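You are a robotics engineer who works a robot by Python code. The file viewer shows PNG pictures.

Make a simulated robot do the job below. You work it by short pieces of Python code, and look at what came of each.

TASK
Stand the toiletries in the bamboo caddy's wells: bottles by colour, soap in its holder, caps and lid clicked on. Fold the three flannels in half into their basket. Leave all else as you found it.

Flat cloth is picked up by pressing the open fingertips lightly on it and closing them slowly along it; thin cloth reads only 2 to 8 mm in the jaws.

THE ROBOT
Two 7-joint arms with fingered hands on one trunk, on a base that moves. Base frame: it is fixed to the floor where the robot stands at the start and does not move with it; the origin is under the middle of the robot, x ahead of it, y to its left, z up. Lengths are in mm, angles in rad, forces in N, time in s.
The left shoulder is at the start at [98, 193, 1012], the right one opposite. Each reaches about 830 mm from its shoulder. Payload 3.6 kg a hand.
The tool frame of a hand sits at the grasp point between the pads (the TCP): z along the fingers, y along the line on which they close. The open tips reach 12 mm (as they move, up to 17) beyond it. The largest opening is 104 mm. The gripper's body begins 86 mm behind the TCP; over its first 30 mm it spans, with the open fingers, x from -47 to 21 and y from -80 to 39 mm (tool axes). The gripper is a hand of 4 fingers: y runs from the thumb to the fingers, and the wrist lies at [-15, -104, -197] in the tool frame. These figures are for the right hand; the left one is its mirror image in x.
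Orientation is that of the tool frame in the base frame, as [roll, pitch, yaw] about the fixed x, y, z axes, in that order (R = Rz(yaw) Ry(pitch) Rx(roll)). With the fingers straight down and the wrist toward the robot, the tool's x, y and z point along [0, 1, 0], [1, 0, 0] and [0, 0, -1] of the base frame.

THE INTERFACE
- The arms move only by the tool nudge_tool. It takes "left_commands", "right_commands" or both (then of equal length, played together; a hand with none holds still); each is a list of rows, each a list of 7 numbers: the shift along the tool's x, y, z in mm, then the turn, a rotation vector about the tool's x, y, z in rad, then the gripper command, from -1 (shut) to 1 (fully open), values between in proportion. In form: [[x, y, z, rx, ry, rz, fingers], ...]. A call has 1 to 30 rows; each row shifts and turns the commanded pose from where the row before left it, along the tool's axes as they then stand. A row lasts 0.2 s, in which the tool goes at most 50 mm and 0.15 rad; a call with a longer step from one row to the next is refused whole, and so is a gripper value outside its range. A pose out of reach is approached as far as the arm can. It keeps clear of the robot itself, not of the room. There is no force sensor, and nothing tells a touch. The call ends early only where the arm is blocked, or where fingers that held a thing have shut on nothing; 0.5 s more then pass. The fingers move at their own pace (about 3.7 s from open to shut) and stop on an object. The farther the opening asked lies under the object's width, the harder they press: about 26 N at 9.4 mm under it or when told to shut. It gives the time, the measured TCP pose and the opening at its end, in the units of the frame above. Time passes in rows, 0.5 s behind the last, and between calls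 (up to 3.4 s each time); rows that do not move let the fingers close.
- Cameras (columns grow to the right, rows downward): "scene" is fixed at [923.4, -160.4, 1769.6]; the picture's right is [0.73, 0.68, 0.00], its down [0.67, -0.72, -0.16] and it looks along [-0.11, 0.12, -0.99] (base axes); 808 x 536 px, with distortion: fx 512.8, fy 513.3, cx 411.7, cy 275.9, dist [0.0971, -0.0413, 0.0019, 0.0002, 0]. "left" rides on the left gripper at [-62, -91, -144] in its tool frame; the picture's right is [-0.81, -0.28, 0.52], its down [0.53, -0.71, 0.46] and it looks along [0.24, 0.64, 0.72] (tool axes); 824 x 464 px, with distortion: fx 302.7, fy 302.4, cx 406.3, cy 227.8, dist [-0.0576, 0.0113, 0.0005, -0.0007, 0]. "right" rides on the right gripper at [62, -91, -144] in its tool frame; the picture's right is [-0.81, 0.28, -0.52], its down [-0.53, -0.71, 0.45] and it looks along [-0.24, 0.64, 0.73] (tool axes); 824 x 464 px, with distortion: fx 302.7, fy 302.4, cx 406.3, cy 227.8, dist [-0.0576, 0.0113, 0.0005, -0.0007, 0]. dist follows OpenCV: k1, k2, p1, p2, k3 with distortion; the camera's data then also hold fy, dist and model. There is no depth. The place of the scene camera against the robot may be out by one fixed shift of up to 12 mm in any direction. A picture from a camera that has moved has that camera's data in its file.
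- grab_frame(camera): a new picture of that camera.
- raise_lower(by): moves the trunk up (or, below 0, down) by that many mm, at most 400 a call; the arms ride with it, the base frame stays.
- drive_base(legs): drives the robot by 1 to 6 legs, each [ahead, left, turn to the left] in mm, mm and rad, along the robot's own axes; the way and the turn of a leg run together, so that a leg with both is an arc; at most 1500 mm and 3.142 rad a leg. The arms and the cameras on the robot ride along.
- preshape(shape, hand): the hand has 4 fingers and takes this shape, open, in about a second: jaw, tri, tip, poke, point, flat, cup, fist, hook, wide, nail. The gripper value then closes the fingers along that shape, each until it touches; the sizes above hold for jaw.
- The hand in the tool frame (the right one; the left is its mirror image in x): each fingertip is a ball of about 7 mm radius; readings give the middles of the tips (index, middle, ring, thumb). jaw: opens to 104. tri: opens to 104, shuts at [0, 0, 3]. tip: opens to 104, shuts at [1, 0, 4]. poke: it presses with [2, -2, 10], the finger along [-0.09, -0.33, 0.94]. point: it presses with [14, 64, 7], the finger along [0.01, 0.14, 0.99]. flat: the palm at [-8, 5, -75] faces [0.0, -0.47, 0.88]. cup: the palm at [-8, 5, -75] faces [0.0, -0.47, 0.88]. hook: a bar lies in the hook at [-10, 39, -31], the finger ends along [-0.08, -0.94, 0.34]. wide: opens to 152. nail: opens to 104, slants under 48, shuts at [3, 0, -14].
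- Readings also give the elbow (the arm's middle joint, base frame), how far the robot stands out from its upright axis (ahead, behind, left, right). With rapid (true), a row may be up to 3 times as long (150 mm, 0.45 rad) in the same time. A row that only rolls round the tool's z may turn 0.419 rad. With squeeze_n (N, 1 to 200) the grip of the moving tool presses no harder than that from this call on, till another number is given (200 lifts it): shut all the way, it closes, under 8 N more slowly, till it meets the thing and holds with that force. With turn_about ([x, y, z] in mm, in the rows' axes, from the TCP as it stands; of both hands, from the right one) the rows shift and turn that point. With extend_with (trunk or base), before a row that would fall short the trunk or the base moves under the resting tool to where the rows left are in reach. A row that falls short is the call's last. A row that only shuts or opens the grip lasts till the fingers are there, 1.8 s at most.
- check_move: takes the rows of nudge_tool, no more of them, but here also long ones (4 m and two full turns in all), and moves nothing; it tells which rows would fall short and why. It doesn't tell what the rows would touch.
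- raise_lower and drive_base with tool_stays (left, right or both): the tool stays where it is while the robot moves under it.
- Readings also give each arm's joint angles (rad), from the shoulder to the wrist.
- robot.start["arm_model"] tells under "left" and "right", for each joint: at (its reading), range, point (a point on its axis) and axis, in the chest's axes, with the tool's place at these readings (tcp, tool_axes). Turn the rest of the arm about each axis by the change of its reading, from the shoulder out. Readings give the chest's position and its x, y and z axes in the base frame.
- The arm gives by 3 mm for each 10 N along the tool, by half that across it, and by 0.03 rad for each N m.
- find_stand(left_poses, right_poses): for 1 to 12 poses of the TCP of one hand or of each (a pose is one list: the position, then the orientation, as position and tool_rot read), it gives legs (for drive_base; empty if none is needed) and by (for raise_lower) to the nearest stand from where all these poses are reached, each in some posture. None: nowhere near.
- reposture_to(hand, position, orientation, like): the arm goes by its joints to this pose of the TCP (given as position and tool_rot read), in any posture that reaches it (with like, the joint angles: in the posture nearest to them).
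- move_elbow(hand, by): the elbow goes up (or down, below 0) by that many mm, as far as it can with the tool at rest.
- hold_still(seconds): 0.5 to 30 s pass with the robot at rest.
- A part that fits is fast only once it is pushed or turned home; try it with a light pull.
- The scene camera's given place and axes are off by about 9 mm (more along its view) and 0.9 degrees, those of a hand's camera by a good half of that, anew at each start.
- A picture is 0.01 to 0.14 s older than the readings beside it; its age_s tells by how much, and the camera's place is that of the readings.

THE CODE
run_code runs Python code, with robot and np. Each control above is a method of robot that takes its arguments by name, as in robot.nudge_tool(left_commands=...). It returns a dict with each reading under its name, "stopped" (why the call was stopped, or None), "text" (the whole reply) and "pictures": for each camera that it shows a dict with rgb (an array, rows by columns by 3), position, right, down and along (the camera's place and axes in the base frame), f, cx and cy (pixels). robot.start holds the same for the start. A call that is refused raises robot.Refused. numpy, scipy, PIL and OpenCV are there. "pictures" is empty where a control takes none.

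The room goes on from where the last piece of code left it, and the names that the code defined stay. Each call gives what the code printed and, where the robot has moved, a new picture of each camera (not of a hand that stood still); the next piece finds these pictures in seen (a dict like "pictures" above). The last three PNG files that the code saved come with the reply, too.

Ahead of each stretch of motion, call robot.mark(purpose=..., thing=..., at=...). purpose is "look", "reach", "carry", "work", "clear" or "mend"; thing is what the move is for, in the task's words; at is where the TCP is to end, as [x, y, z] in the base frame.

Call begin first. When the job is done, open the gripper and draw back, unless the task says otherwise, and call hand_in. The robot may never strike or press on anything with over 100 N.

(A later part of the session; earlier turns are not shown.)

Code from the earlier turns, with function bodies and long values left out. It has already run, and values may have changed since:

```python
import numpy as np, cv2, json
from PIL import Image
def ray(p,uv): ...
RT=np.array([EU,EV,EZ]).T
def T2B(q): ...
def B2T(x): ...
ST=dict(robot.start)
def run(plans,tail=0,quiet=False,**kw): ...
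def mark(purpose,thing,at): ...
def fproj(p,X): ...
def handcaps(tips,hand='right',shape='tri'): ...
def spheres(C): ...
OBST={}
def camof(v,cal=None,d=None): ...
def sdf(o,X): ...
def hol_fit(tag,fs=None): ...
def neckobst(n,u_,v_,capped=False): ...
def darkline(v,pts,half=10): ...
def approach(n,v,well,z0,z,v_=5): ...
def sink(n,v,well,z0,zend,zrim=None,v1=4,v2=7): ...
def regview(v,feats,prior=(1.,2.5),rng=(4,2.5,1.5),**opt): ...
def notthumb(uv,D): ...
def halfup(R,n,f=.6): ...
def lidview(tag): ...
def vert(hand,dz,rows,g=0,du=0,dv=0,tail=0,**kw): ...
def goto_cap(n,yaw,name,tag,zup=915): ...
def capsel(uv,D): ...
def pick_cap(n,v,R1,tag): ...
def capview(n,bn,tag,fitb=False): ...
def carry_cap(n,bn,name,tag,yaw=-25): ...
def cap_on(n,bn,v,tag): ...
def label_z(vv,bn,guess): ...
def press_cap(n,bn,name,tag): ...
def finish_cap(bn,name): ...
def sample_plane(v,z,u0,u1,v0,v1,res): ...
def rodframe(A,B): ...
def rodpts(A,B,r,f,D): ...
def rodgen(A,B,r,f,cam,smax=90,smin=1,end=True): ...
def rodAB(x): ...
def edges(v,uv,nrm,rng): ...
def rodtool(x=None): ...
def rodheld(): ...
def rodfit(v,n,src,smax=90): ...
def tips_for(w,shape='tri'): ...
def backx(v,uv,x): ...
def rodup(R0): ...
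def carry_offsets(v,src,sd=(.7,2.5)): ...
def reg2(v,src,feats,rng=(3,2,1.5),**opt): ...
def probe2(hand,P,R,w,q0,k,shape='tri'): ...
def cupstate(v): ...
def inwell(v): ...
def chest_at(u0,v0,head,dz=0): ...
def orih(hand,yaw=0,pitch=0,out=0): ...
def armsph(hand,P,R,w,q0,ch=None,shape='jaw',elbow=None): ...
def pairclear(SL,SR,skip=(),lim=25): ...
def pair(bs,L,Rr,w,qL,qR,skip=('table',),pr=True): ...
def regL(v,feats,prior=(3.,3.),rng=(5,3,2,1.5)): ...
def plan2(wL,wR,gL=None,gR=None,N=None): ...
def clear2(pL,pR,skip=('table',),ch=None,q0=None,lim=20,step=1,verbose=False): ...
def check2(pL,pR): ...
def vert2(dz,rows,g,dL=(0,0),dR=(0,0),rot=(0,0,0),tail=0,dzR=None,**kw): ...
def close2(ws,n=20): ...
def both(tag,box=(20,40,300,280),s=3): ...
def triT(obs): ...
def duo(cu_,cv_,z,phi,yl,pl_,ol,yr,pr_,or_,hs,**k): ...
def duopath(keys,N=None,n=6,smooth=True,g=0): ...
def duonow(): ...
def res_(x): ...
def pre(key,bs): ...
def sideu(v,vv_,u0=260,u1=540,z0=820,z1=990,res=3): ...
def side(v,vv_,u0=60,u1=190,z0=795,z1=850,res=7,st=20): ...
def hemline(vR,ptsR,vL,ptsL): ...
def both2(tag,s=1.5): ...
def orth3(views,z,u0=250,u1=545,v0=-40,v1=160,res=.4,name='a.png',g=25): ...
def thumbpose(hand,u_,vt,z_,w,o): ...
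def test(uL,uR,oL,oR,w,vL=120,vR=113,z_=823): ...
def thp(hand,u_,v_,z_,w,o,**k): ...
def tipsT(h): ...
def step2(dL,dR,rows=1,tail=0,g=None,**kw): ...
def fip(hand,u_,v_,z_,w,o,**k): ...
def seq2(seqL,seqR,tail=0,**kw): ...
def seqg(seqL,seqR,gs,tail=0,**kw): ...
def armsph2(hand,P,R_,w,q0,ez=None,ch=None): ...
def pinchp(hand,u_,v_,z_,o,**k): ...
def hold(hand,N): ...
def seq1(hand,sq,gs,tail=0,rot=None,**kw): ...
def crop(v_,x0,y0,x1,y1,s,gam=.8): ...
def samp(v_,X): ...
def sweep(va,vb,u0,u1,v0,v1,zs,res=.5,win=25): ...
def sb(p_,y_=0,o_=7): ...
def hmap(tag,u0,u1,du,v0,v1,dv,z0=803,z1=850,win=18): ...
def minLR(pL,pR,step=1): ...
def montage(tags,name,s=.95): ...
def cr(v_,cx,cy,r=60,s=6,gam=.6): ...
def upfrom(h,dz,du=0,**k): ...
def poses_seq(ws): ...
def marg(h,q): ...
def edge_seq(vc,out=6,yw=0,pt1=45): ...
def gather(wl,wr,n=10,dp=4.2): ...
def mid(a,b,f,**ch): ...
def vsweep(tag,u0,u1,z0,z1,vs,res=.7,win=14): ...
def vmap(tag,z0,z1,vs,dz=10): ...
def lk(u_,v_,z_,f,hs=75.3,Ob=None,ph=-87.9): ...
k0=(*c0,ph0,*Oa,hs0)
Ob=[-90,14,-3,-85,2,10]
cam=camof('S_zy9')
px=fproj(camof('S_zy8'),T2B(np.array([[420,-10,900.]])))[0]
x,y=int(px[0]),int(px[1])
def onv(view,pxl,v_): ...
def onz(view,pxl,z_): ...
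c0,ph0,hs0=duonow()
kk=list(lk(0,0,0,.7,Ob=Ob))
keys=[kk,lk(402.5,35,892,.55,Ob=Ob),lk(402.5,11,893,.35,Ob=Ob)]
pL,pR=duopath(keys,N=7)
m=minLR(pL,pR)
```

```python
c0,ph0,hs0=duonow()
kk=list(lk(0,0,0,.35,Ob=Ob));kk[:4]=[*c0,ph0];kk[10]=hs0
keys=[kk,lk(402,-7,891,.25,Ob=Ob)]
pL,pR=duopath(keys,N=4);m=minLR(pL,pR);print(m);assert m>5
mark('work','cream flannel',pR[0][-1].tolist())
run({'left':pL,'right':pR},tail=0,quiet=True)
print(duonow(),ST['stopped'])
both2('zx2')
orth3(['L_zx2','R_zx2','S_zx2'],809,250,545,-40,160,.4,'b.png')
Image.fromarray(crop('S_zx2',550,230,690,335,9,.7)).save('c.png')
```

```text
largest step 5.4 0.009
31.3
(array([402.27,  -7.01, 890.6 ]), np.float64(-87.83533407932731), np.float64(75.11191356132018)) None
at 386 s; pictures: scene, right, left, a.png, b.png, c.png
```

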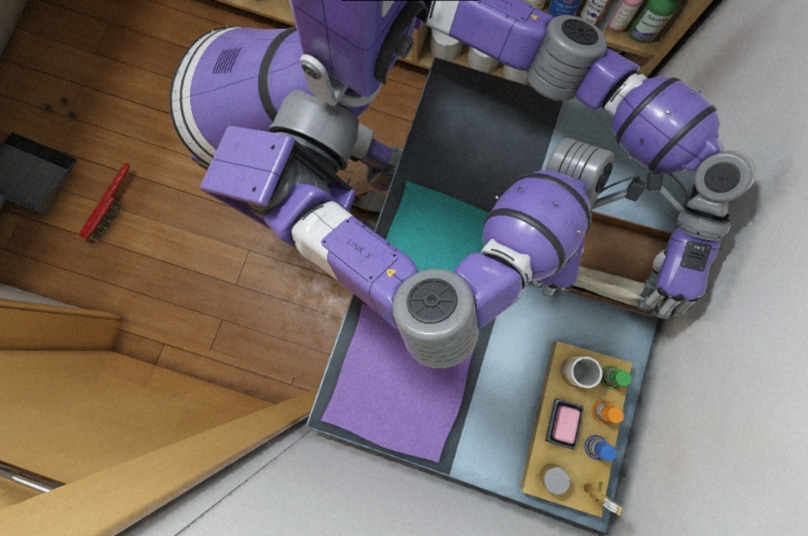

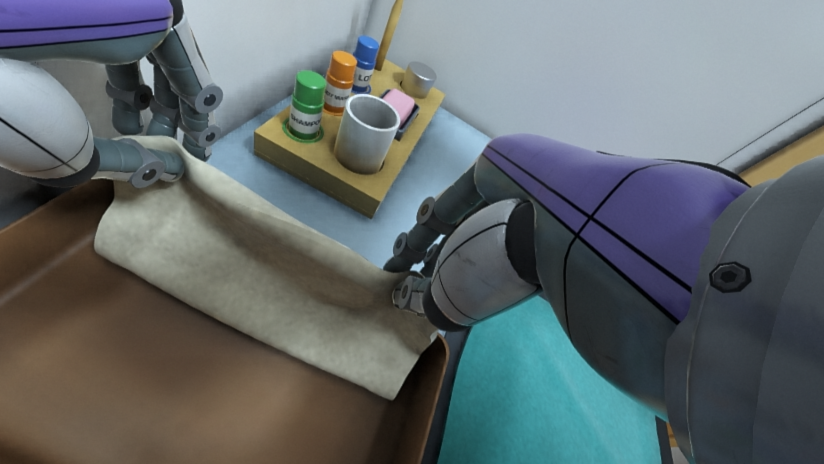

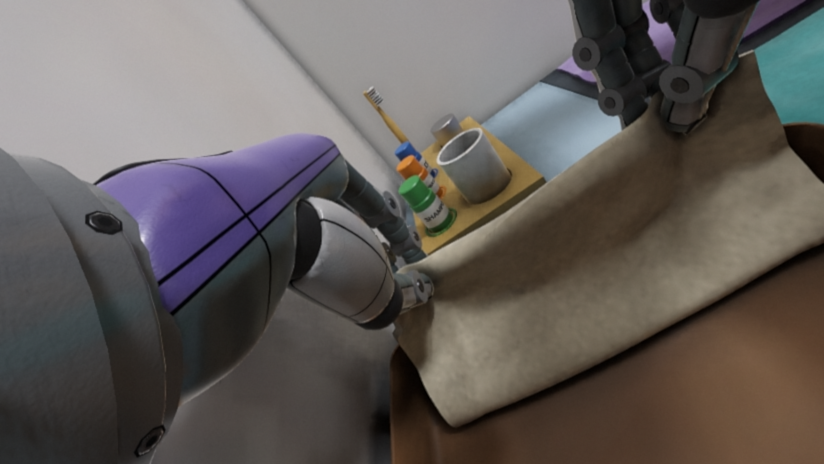

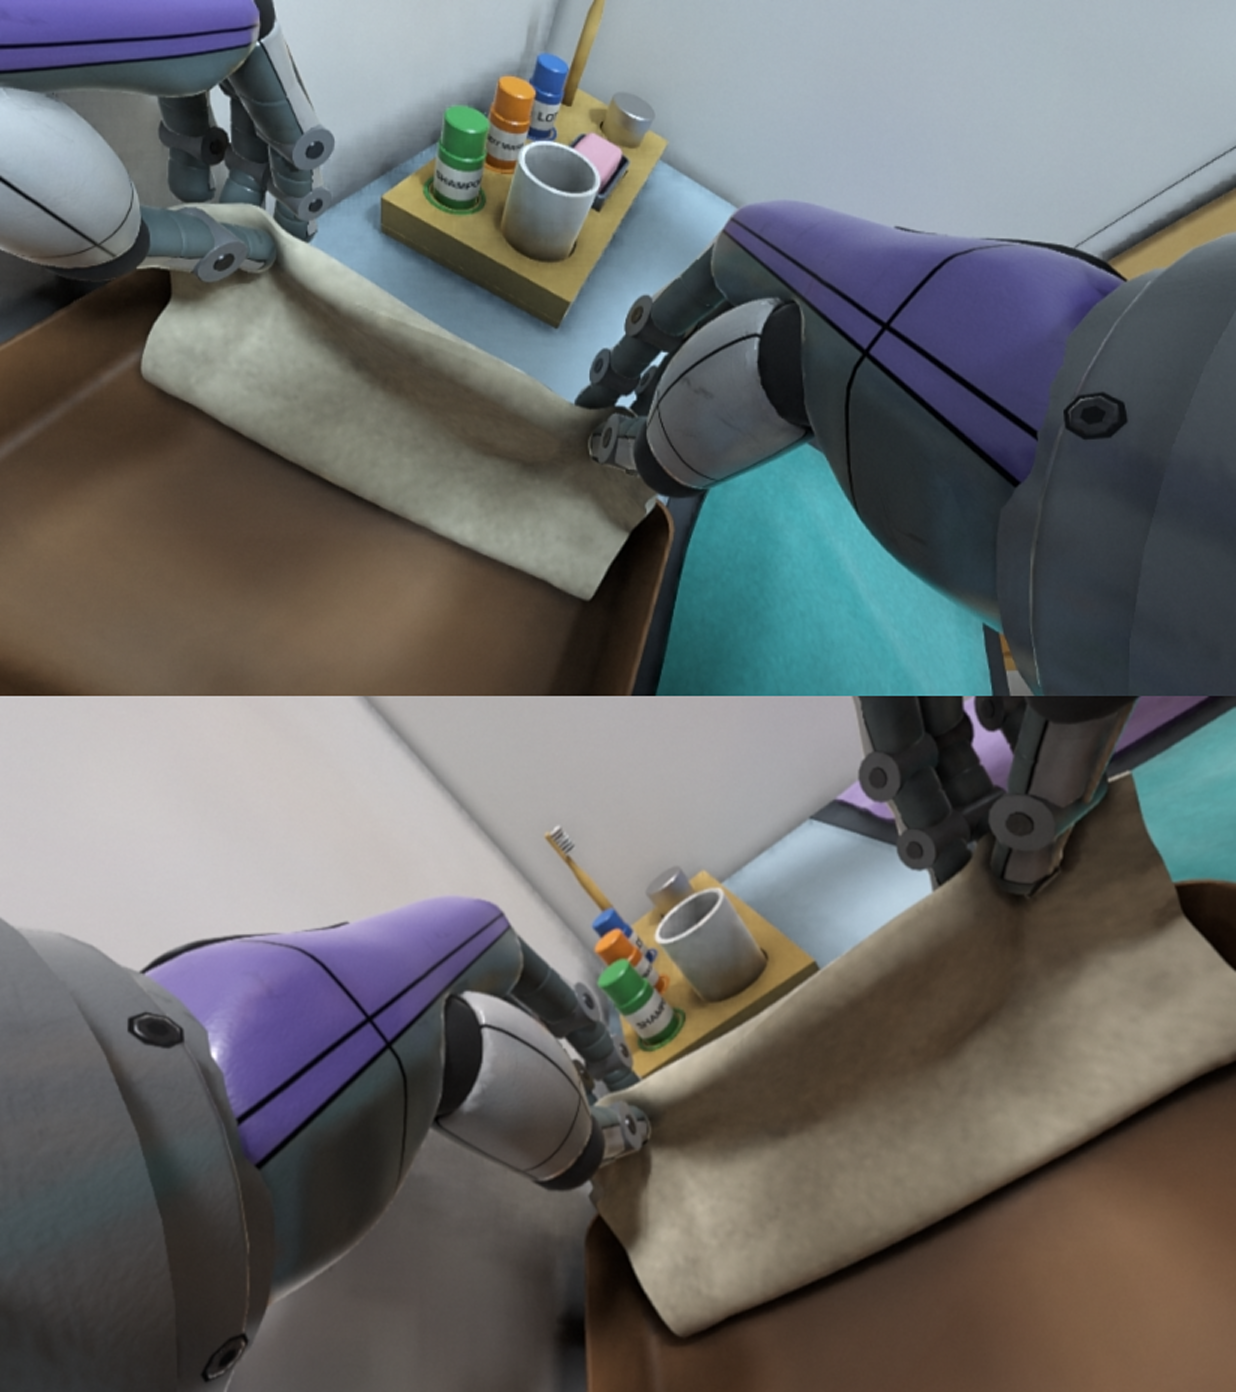

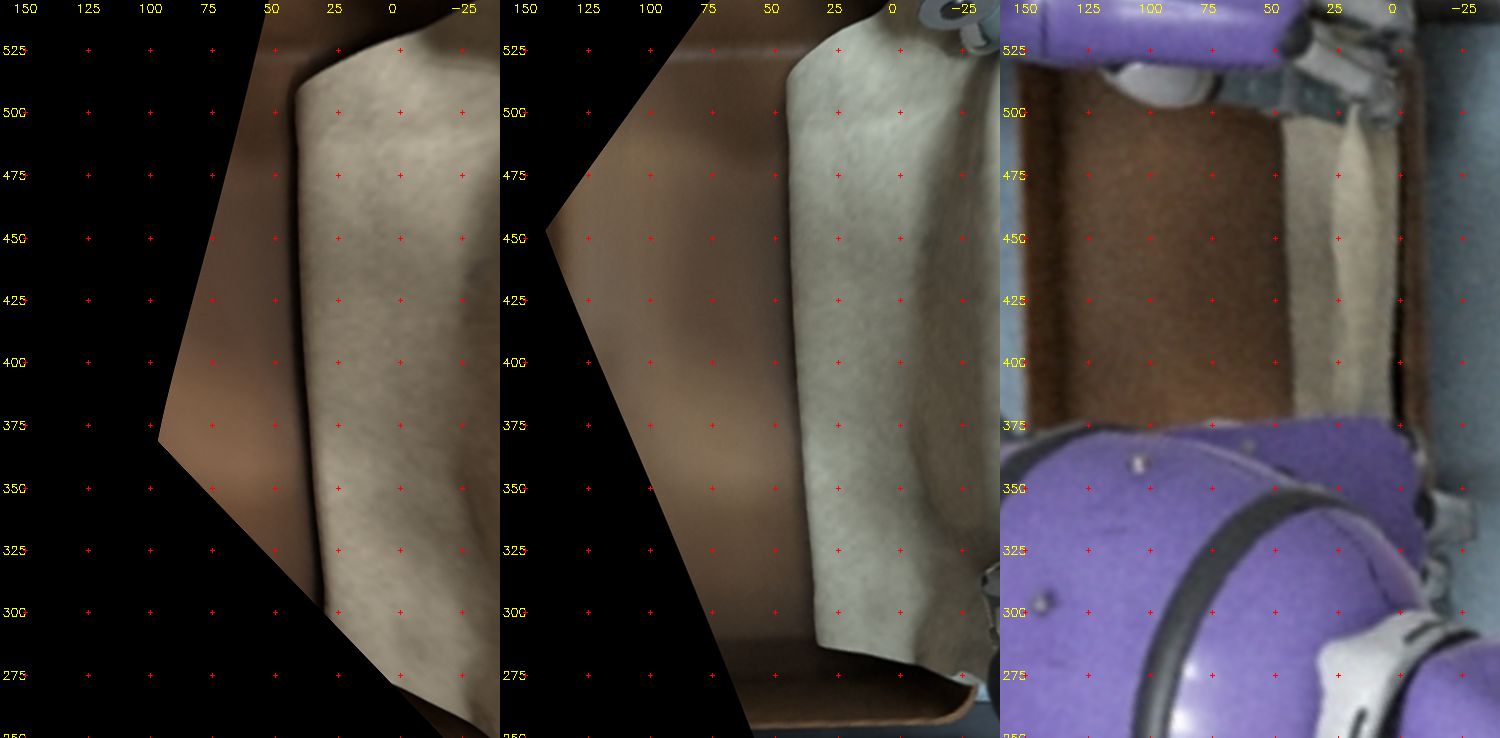

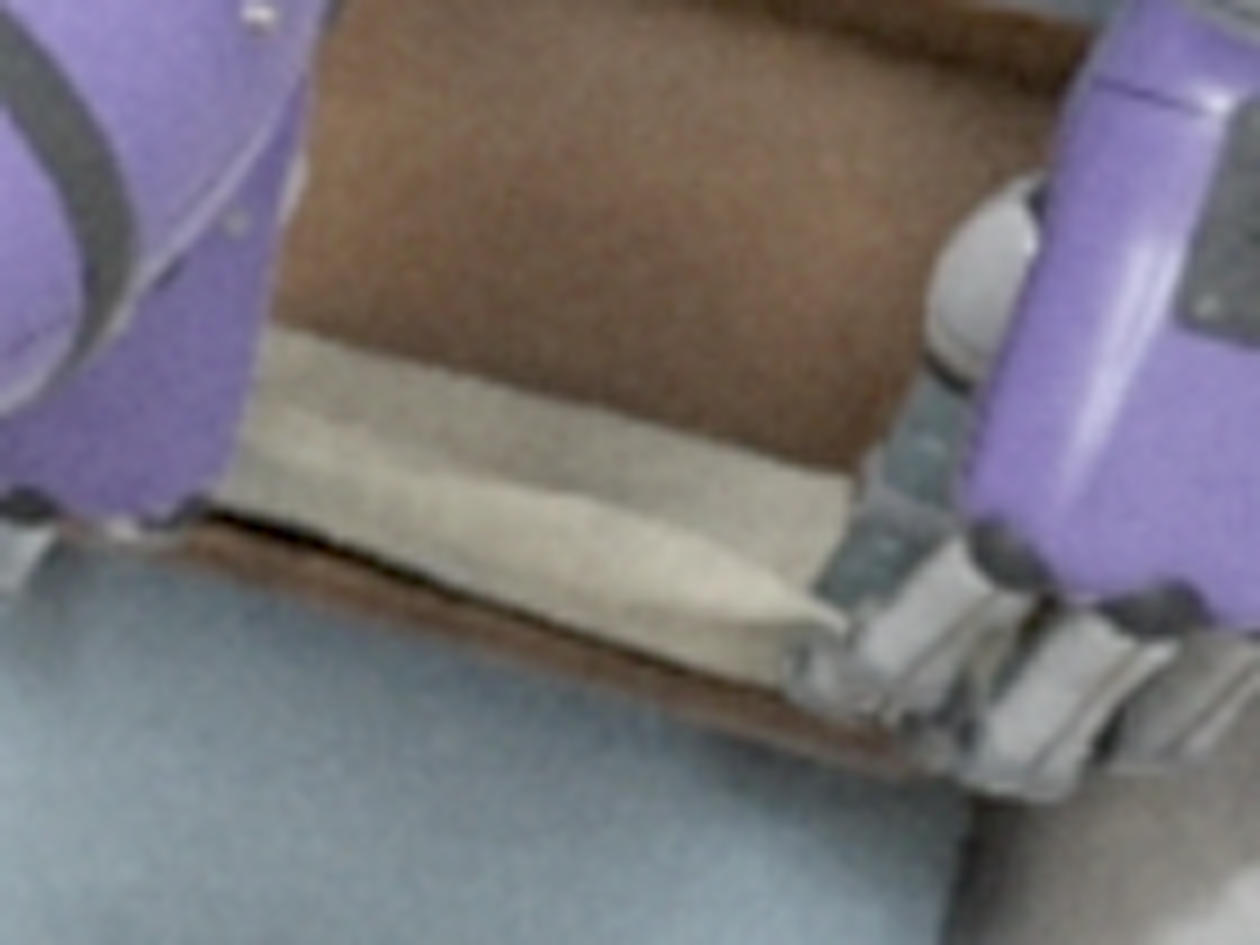

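```python
c0,ph0,hs0=duonow()
kk=list(lk(0,0,0,.25,Ob=Ob));kk[:4]=[*c0,ph0];kk[10]=hs0
keys=[kk,lk(402.5,-8,916,.15,Ob=Ob)]
pL,pR=duopath(keys,N=5);m=minLR(pL,pR);print(m);assert m>5
mark('work','cream flannel',pR[0][-1].tolist())
run({'left':pL,'right':pR},tail=0,quiet=True)
print(duonow(),ST['stopped'])
both2('zx3')
orth3(['L_zx3','R_zx3','S_zx3'],809,250,545,-40,160,.4,'b.png')
Image.fromarray(crop('S_zx3',550,230,690,335,9,.7)).save('c.png')
```

```text
largest step 6.0 0.007
34.0
(array([402.44,  -8.23, 916.3 ]), np.float64(-87.78687170051883), np.float64(75.74487631400551)) None
at 388 s; pictures: scene, right, left, a.png, b.png, c.png
```

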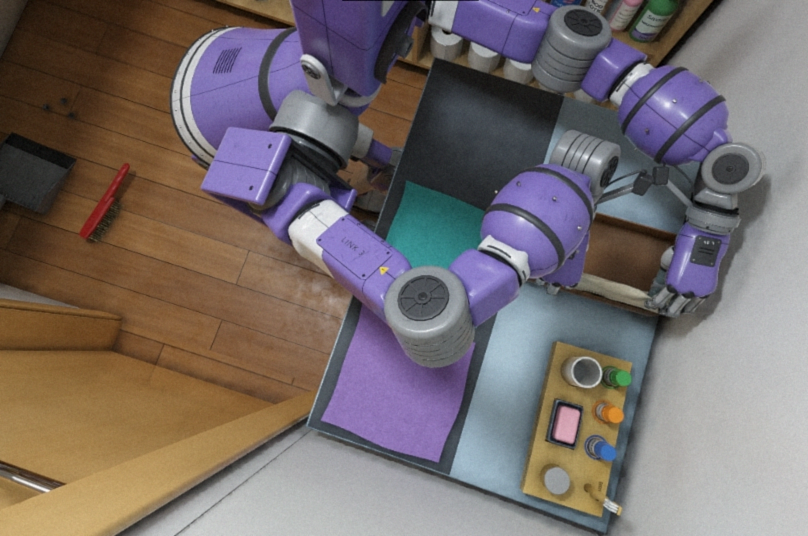

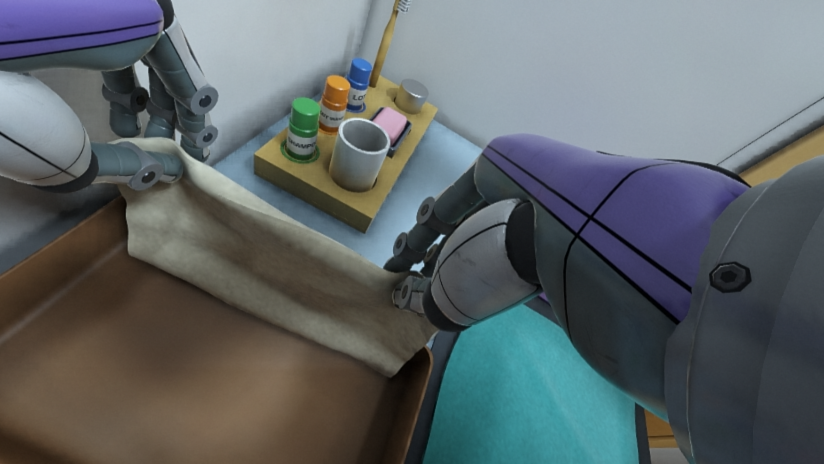

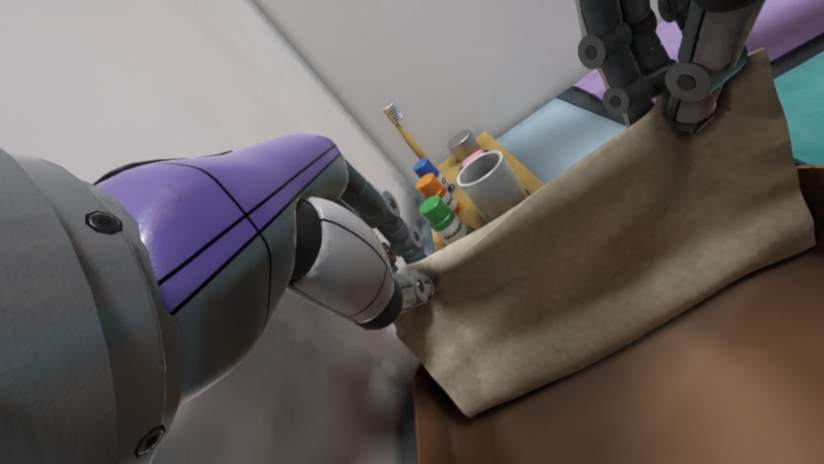

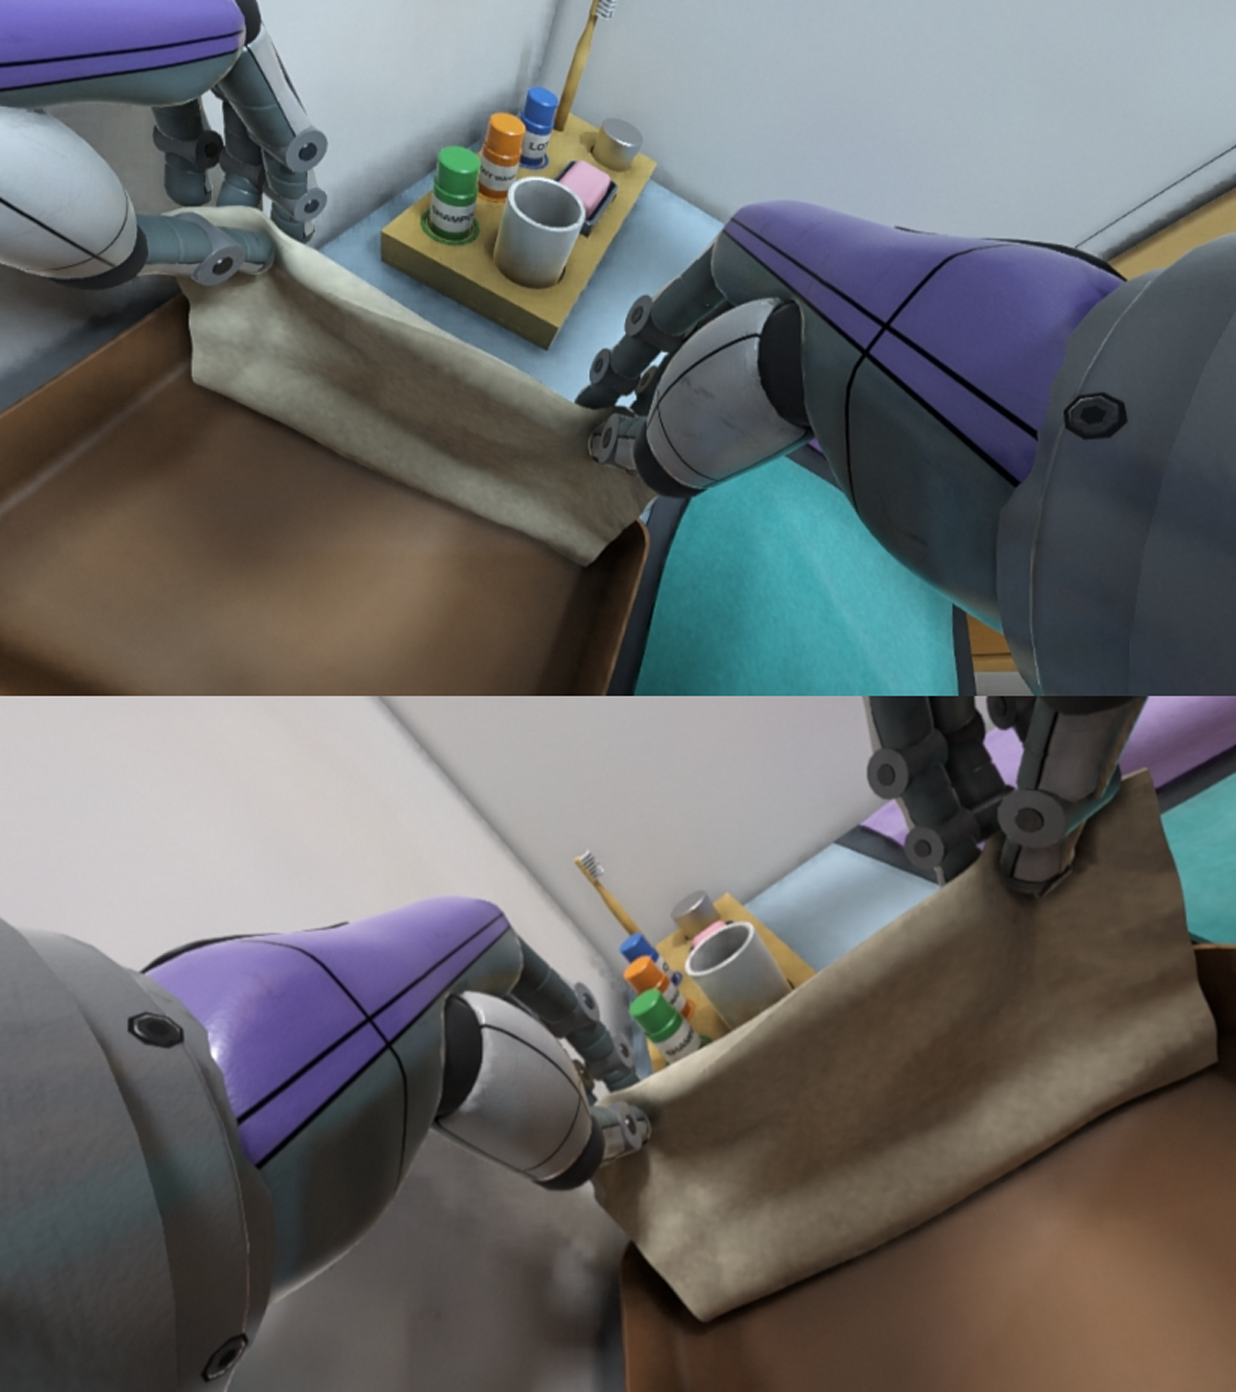

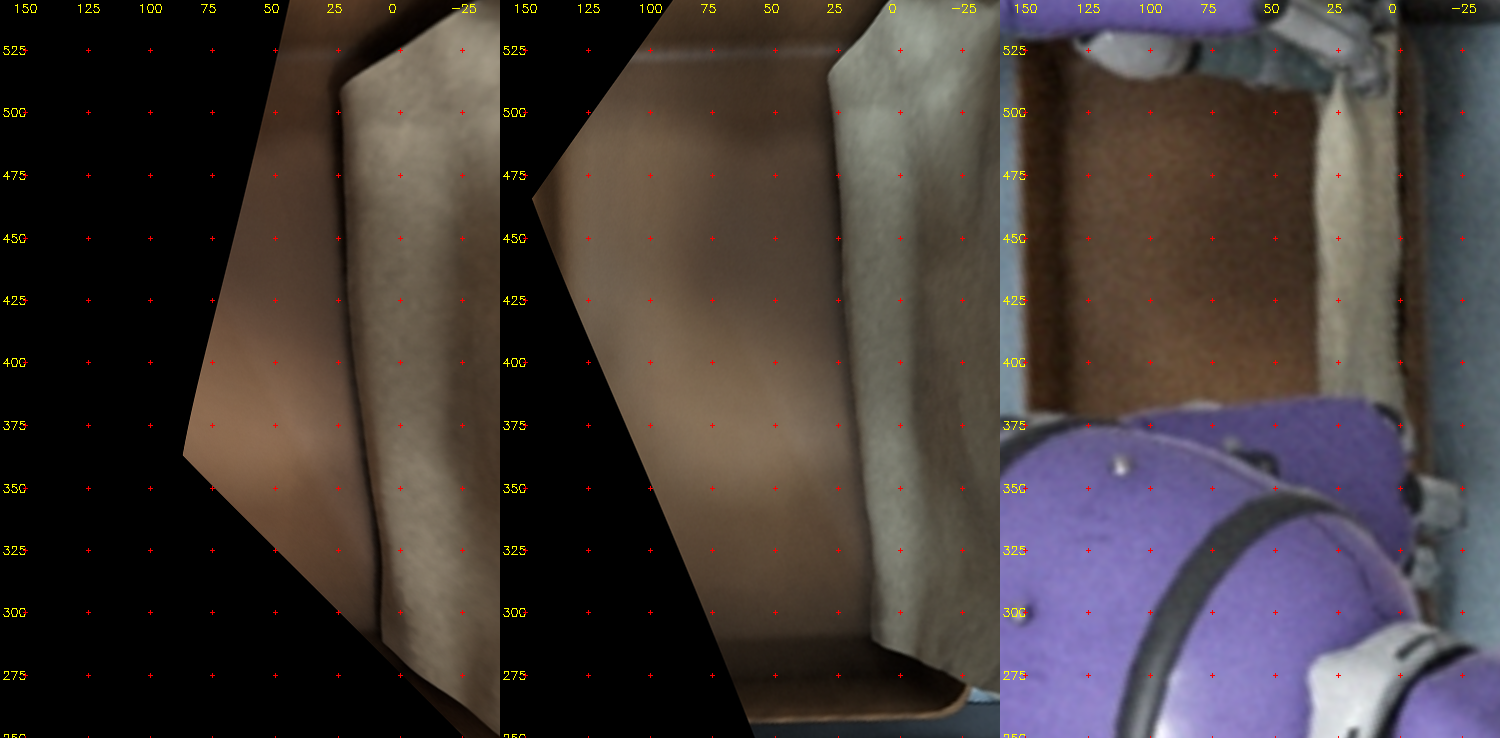

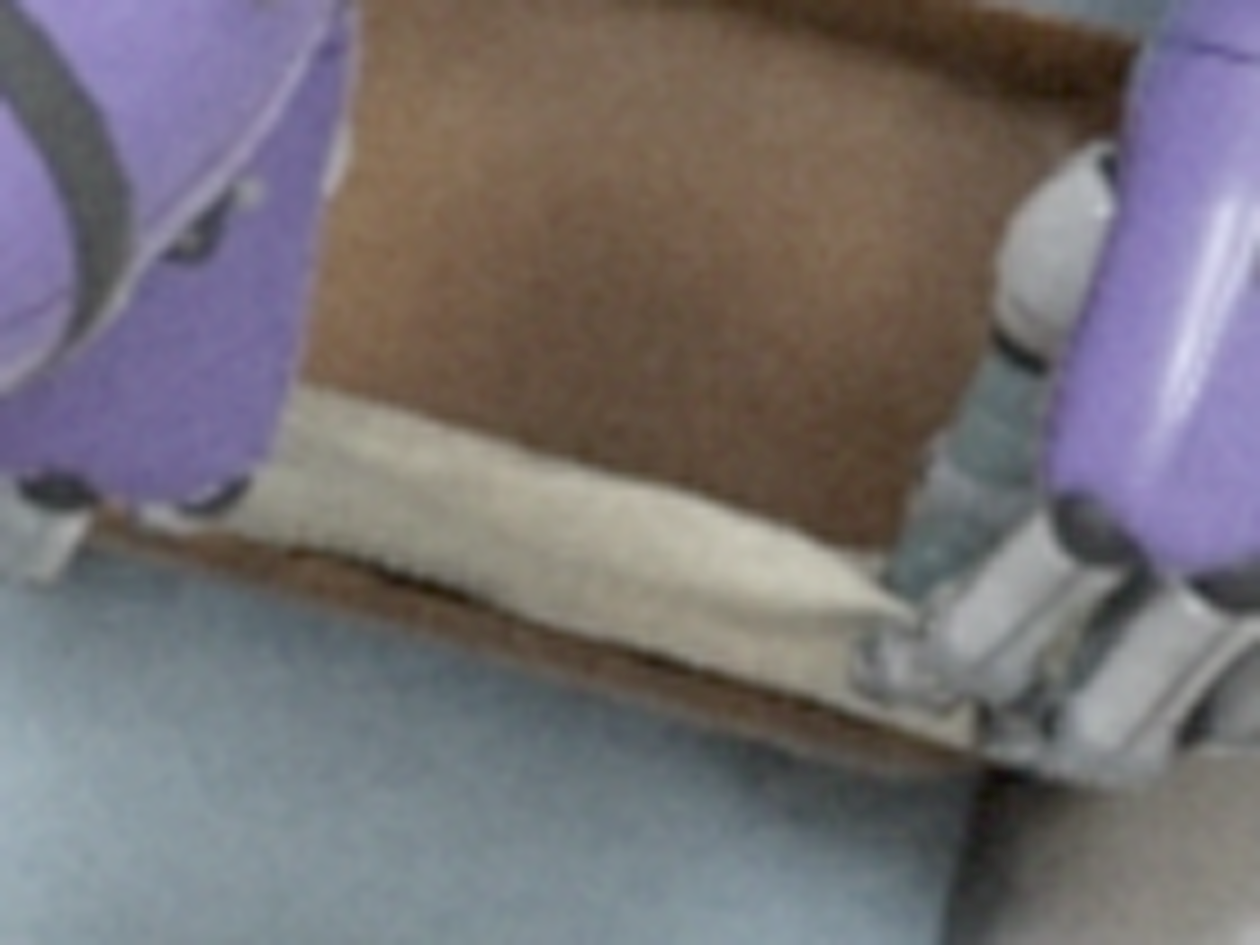

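```python
def wallclear(hand,w_,P,R_):
    tp=np.array(tips_for(w_,'jaw'),float)
    if hand=='left': tp[:,0]*=-1
    Sp=spheres(handcaps(tp,hand));X=B2T(P+Sp[:,:3]@R_.T);d=sdf(OBST['bL'],X)-Sp[:,3];i=d.argmin();return round(float(d[i]),1),Sp[i].round().tolist()
for Ob_ in ([-90,14,-3,-85,2,10],[-90,8,-3,-88,-5,10],[-88,3,-3,-88,-10,10]):
    print(Ob_)
    for c_,z_ in ((86,828),(92,828),(96,828),(96,836),(100,842)):
        ws=duo(402,c_,z_,-87.9,*Ob_,75.3);print('  ',c_,z_,[[wallclear(h,w_,w['p'],w['R'])[0] for h,w in zip(('left','right'),ws)] for w_ in (6,20)],wallclear('left',6,ws[0]['p'],ws[0]['R'])[1])
    a,b_=[poses_seq([w]*2) for w in duo(402,96,832,-87.9,*Ob_,75.3)];clear2(a,b_,lim=30)
```

```text
[-90, 14, -3, -85, 2, 10]
   86 828 [[11.0, 16.8], [5.9, 11.3]] [0.0, -14.0, -26.0, 12.0]
   92 828 [[5.4, 10.9], [0.4, 5.5]] [0.0, -14.0, -26.0, 12.0]
   96 828 [[1.9, 7.0], [-3.2, 1.7]] [0.0, -14.0, -26.0, 12.0]
   96 836 [[4.8, 10.4], [-0.3, 4.9]] [0.0, -13.0, -19.0, 12.0]
   100 842 [[6.2, 8.1], [-0.1, 1.4]] [0.0, -12.0, -12.0, 8.0]
rows 1 clear {'LR': (8.9, 0), 'Lback': (8.6, 0), 'Lmop': (20.3, 0), 'RbN': (18.3, 0), 'LbF': (9.6, 0), 'LbL': (3.0, 0), 'RbL': (8.4, 0)} ikerr [0. 0.] 
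  qL [ 2.08  0.22 -1.22  0.71  2.02 -1.23 -1.2 ] [218. 365. 981.] qR [ 2.56  0.09 -1.94  1.63 -1.56  1.86 -0.22] [ 185.  -61. 1108.]
[-90, 8, -3, -88, -5, 10]
   86 828 [[14.2, 19.6], [8.7, 14.4]] [0.0, -14.0, -26.0, 12.0]
   92 828 [[8.3, 13.8], [2.8, 8.7]] [0.0, -13.0, -19.0, 12.0]
   96 828 [[4.4, 10.0], [-1.2, 5.0]] [0.0, -13.0, -19.0, 12.0]
   96 836 [[7.6, 12.3], [2.9, 5.5]] [0.0, -13.0, -19.0, 12.0]
   100 842 [[7.0, 8.5], [0.5, 1.6]] [0.0, -11.0, -5.0, 8.0]
rows 1 clear {'LR': (12.6, 0), 'Lback': (9.4, 0), 'RbN': (17.1, 0), 'LbF': (9.5, 0), 'LbL': (5.6, 0), 'RbL': (11.5, 0)} ikerr [0. 0.] 
  qL [ 2.13  0.18 -1.28  0.68  1.97 -1.26 -1.14] [220. 353. 994.] qR [ 2.56  0.16 -1.9   1.66 -1.54  1.79 -0.2 ] [ 183.  -84. 1108.]
[-88, 3, -3, -88, -10, 10]
   86 828 [[16.3, 21.9], [10.8, 15.8]] [0.0, -13.0, -19.0, 12.0]
   92 828 [[10.4, 16.1], [4.9, 9.8]] [0.0, -13.0, -19.0, 12.0]
   96 828 [[6.5, 12.3], [1.1, 5.8]] [0.0, -13.0, -19.0, 12.0]
   96 836 [[10.0, 12.7], [4.8, 5.8]] [0.0, -13.0, -19.0, 12.0]
   100 842 [[7.9, 8.7], [1.5, 1.9]] [0.0, -11.0, -5.0, 8.0]
rows 1 clear {'LR': (12.4, 0), 'Lback': (14.1, 0), 'RbN': (17.0, 0), 'LbF': (9.2, 0), 'LbL': (7.9, 0), 'RbL': (12.7, 0)} ikerr [0. 0.] 
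  qL [ 2.16  0.17 -1.33  0.7   1.92 -1.25 -1.05] [ 220.  347. 1003.] qR [ 2.56  0.23 -1.88  1.71 -1.54  1.73 -0.21] [ 180. -104. 1107.]
at 388 s; pictures: none, as the robot has not moved
```

```python
Ob=[-89,5,-3,-88,-8,10]
def lk2(u_,v_,z_,f,O0,hs=75.3,ph=-87.9): return (u_,v_,z_,ph,*(np.array(O0)*(1-f)+np.array(Ob)*f),hs)
c0,ph0,hs0=duonow();Onow=list(lk(0,0,0,.15,Ob=[-90,14,-3,-85,2,10]))[4:10];print(Onow)
keys=[(*c0,ph0,*Onow,hs0),lk2(402.5,4,902,.1,Onow),lk2(402.5,13,888,.2,Onow),lk2(402.5,26,882,.32,Onow),lk2(402,46,871,.5,Onow)]
pL,pR=duopath(keys,N=11);m=minLR(pL,pR);print(m);qq=clear2(pL,pR);assert m>5
mark('work','cream flannel',T2B([327,96,831]).tolist())
run({'left':pL,'right':pR},tail=0,quiet=True)
print(duonow(),ST['stopped'])
both2('zx4')
orth3(['L_zx4','R_zx4','S_zx4'],810,250,545,-40,160,.4,'b.png')
Image.fromarray(crop('S_zx4',550,220,690,325,9,.7)).save('c.png')
```

```text
[np.float64(-85.75), np.float64(21.650000000000002), np.float64(-3.0), np.float64(-85.0), np.float64(0.3), np.float64(10.0)]
largest step 8.1 0.019
25.5
rows 11 clear {'LR': (25.5, 11), 'Lback': (15.6, 11)} ikerr [0. 0.] 
  qL [ 2.17  0.11 -1.24  0.66  1.99 -1.19 -1.07] [ 220.  330. 1006.] qR [ 2.65  0.31 -1.9   1.76 -1.53  1.82 -0.3 ] [ 165. -129. 1132.]
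(array([402.24,  46.24, 870.95]), np.float64(-87.9034867781873), np.float64(75.40152966548192)) None
at 390 s; pictures: scene, right, left, a.png, b.png, c.png
```

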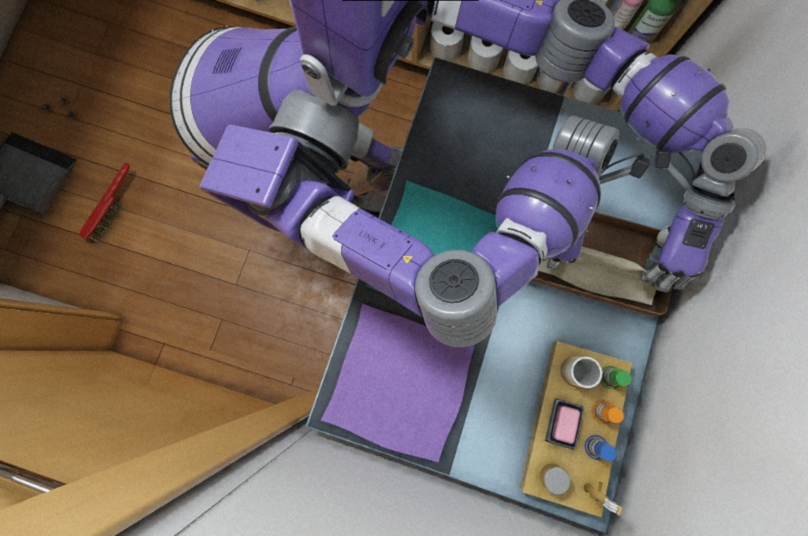

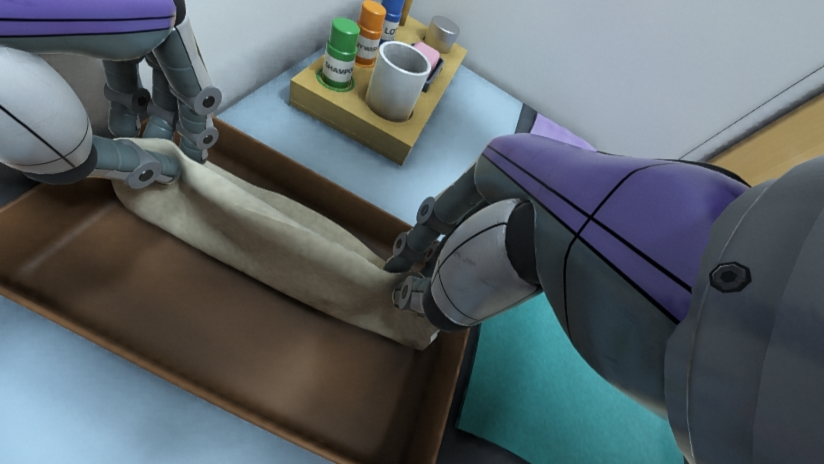

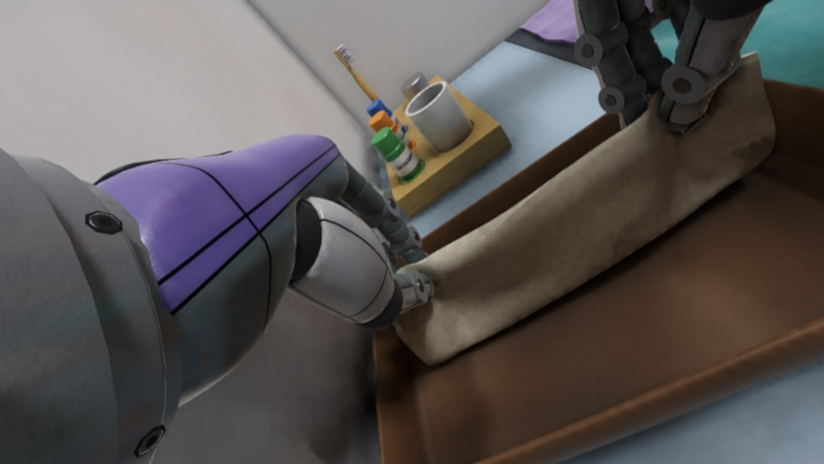

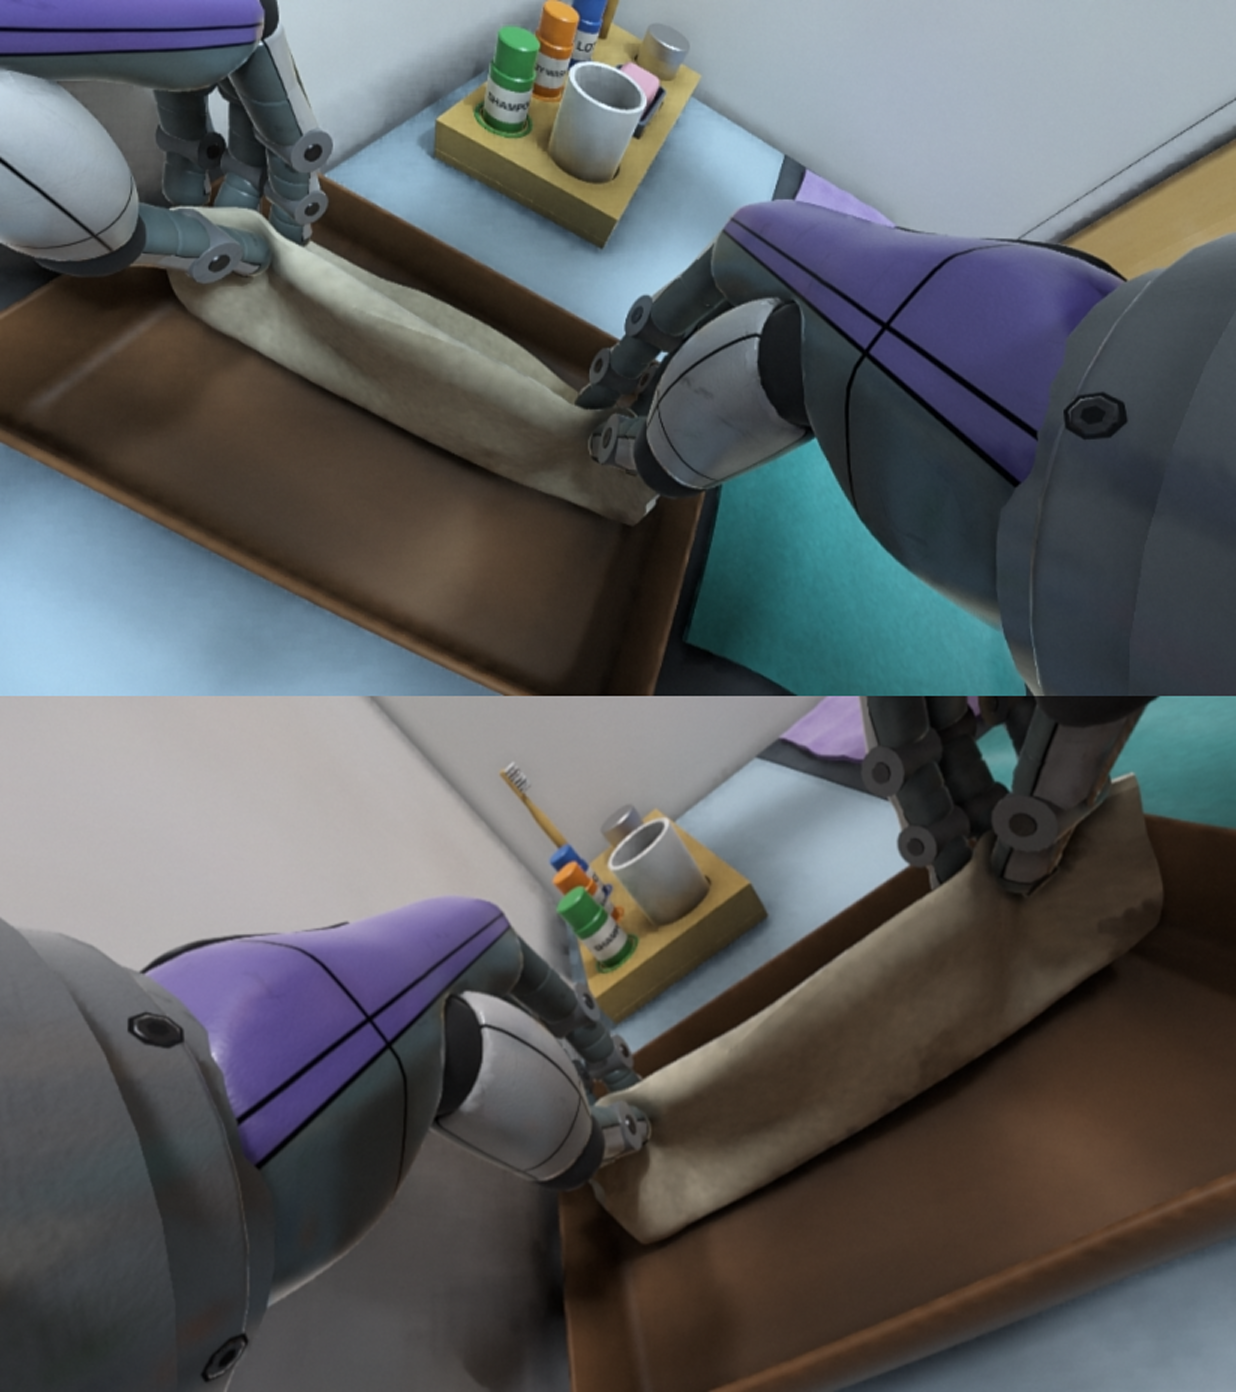

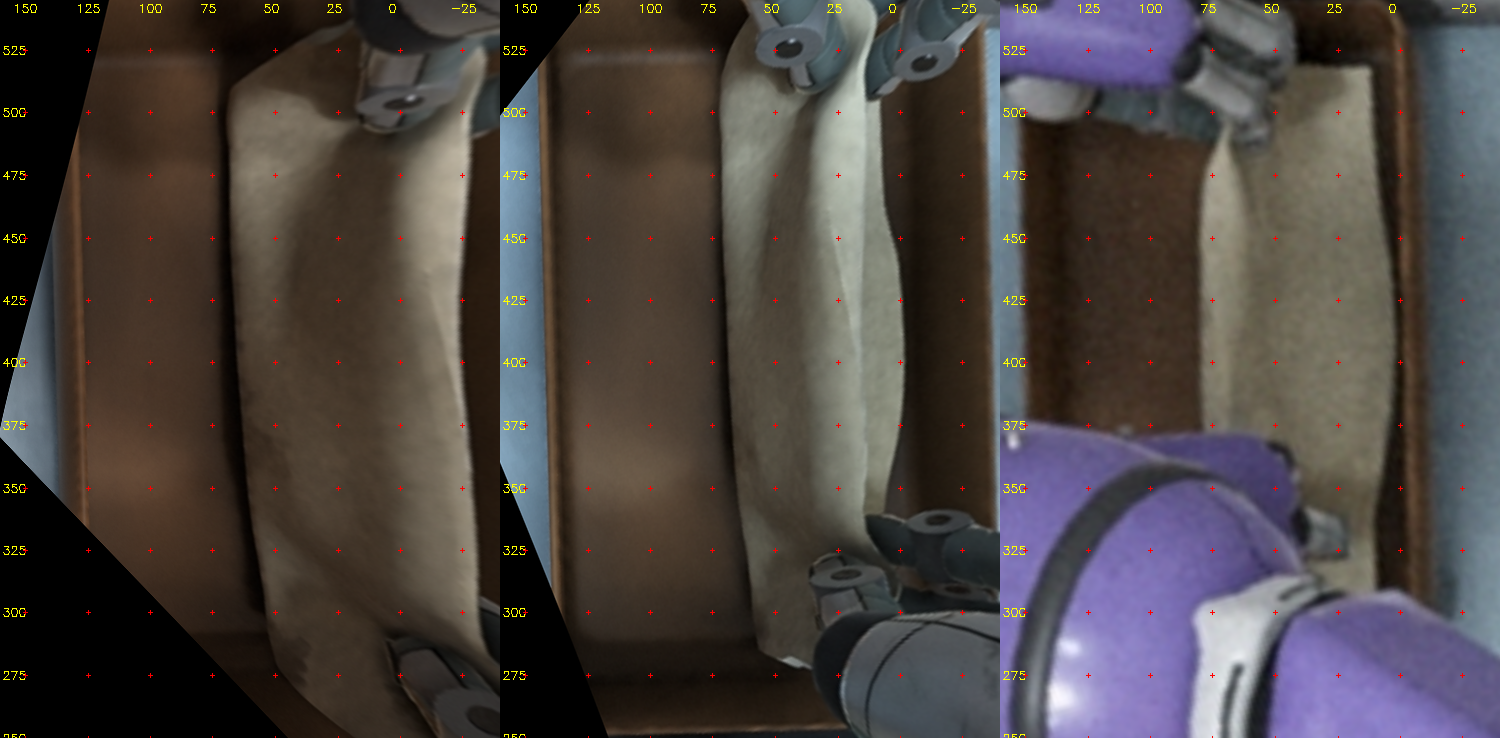

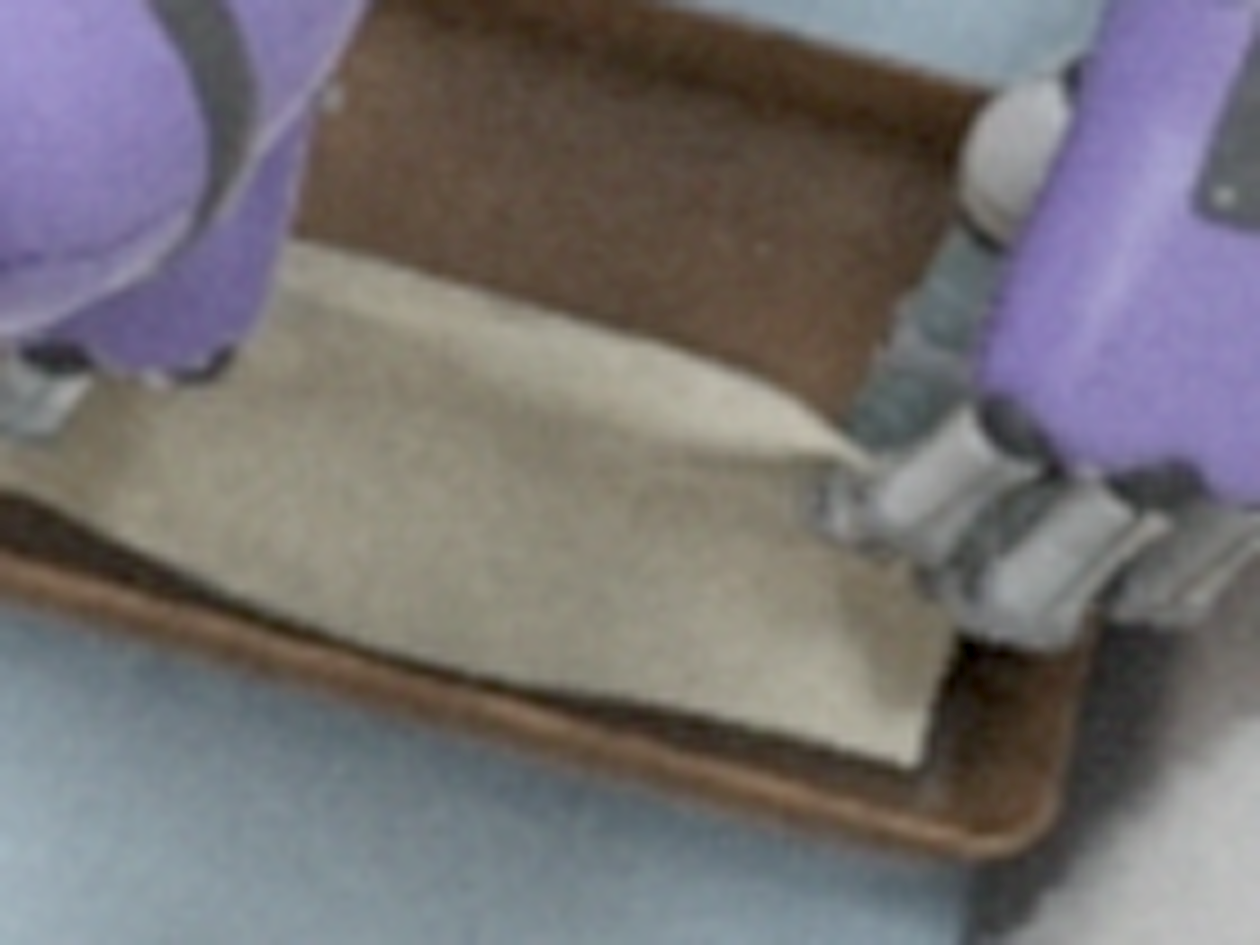

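```python
c0,ph0,hs0=duonow()
kk=list(lk2(0,0,0,.5,Onow));kk[:4]=[*c0,ph0];kk[10]=hs0
keys=[kk,lk2(402,70,854,.75,Onow),lk2(401.5,85,839,.95,Onow),lk2(401.5,92,828,1,Onow)]
pL,pR=duopath(keys,N=9);m=minLR(pL,pR);print(m);qq=clear2(pL,pR);assert m>5
mark('work','cream flannel',pR[0][-1].tolist())
run({'left':pL,'right':pR},tail=0,quiet=True)
print(duonow(),ST['stopped'])
both2('zx5')
orth3(['L_zx5','R_zx5','S_zx5'],812,250,545,-40,160,.4,'b.png')
```

```text
largest step 8.7 0.026
12.8
rows 9 clear {'LR': (12.8, 9), 'Lback': (12.4, 8), 'LbF': (10.0, 9), 'RbN': (15.5, 9), 'LbL': (9.5, 9), 'RbL': (15.2, 9)} ikerr [0. 0.] 
  qL [ 2.14  0.16 -1.28  0.69  1.91 -1.25 -1.09] [220. 346. 996.] qR [ 2.55  0.21 -1.89  1.7  -1.56  1.75 -0.2 ] [ 182. -100. 1105.]
(array([401.52,  92.14, 827.75]), np.float64(-87.88111761177491), np.float64(75.36527966967434)) None
at 393 s; pictures: scene, right, left, a.png, b.png
```

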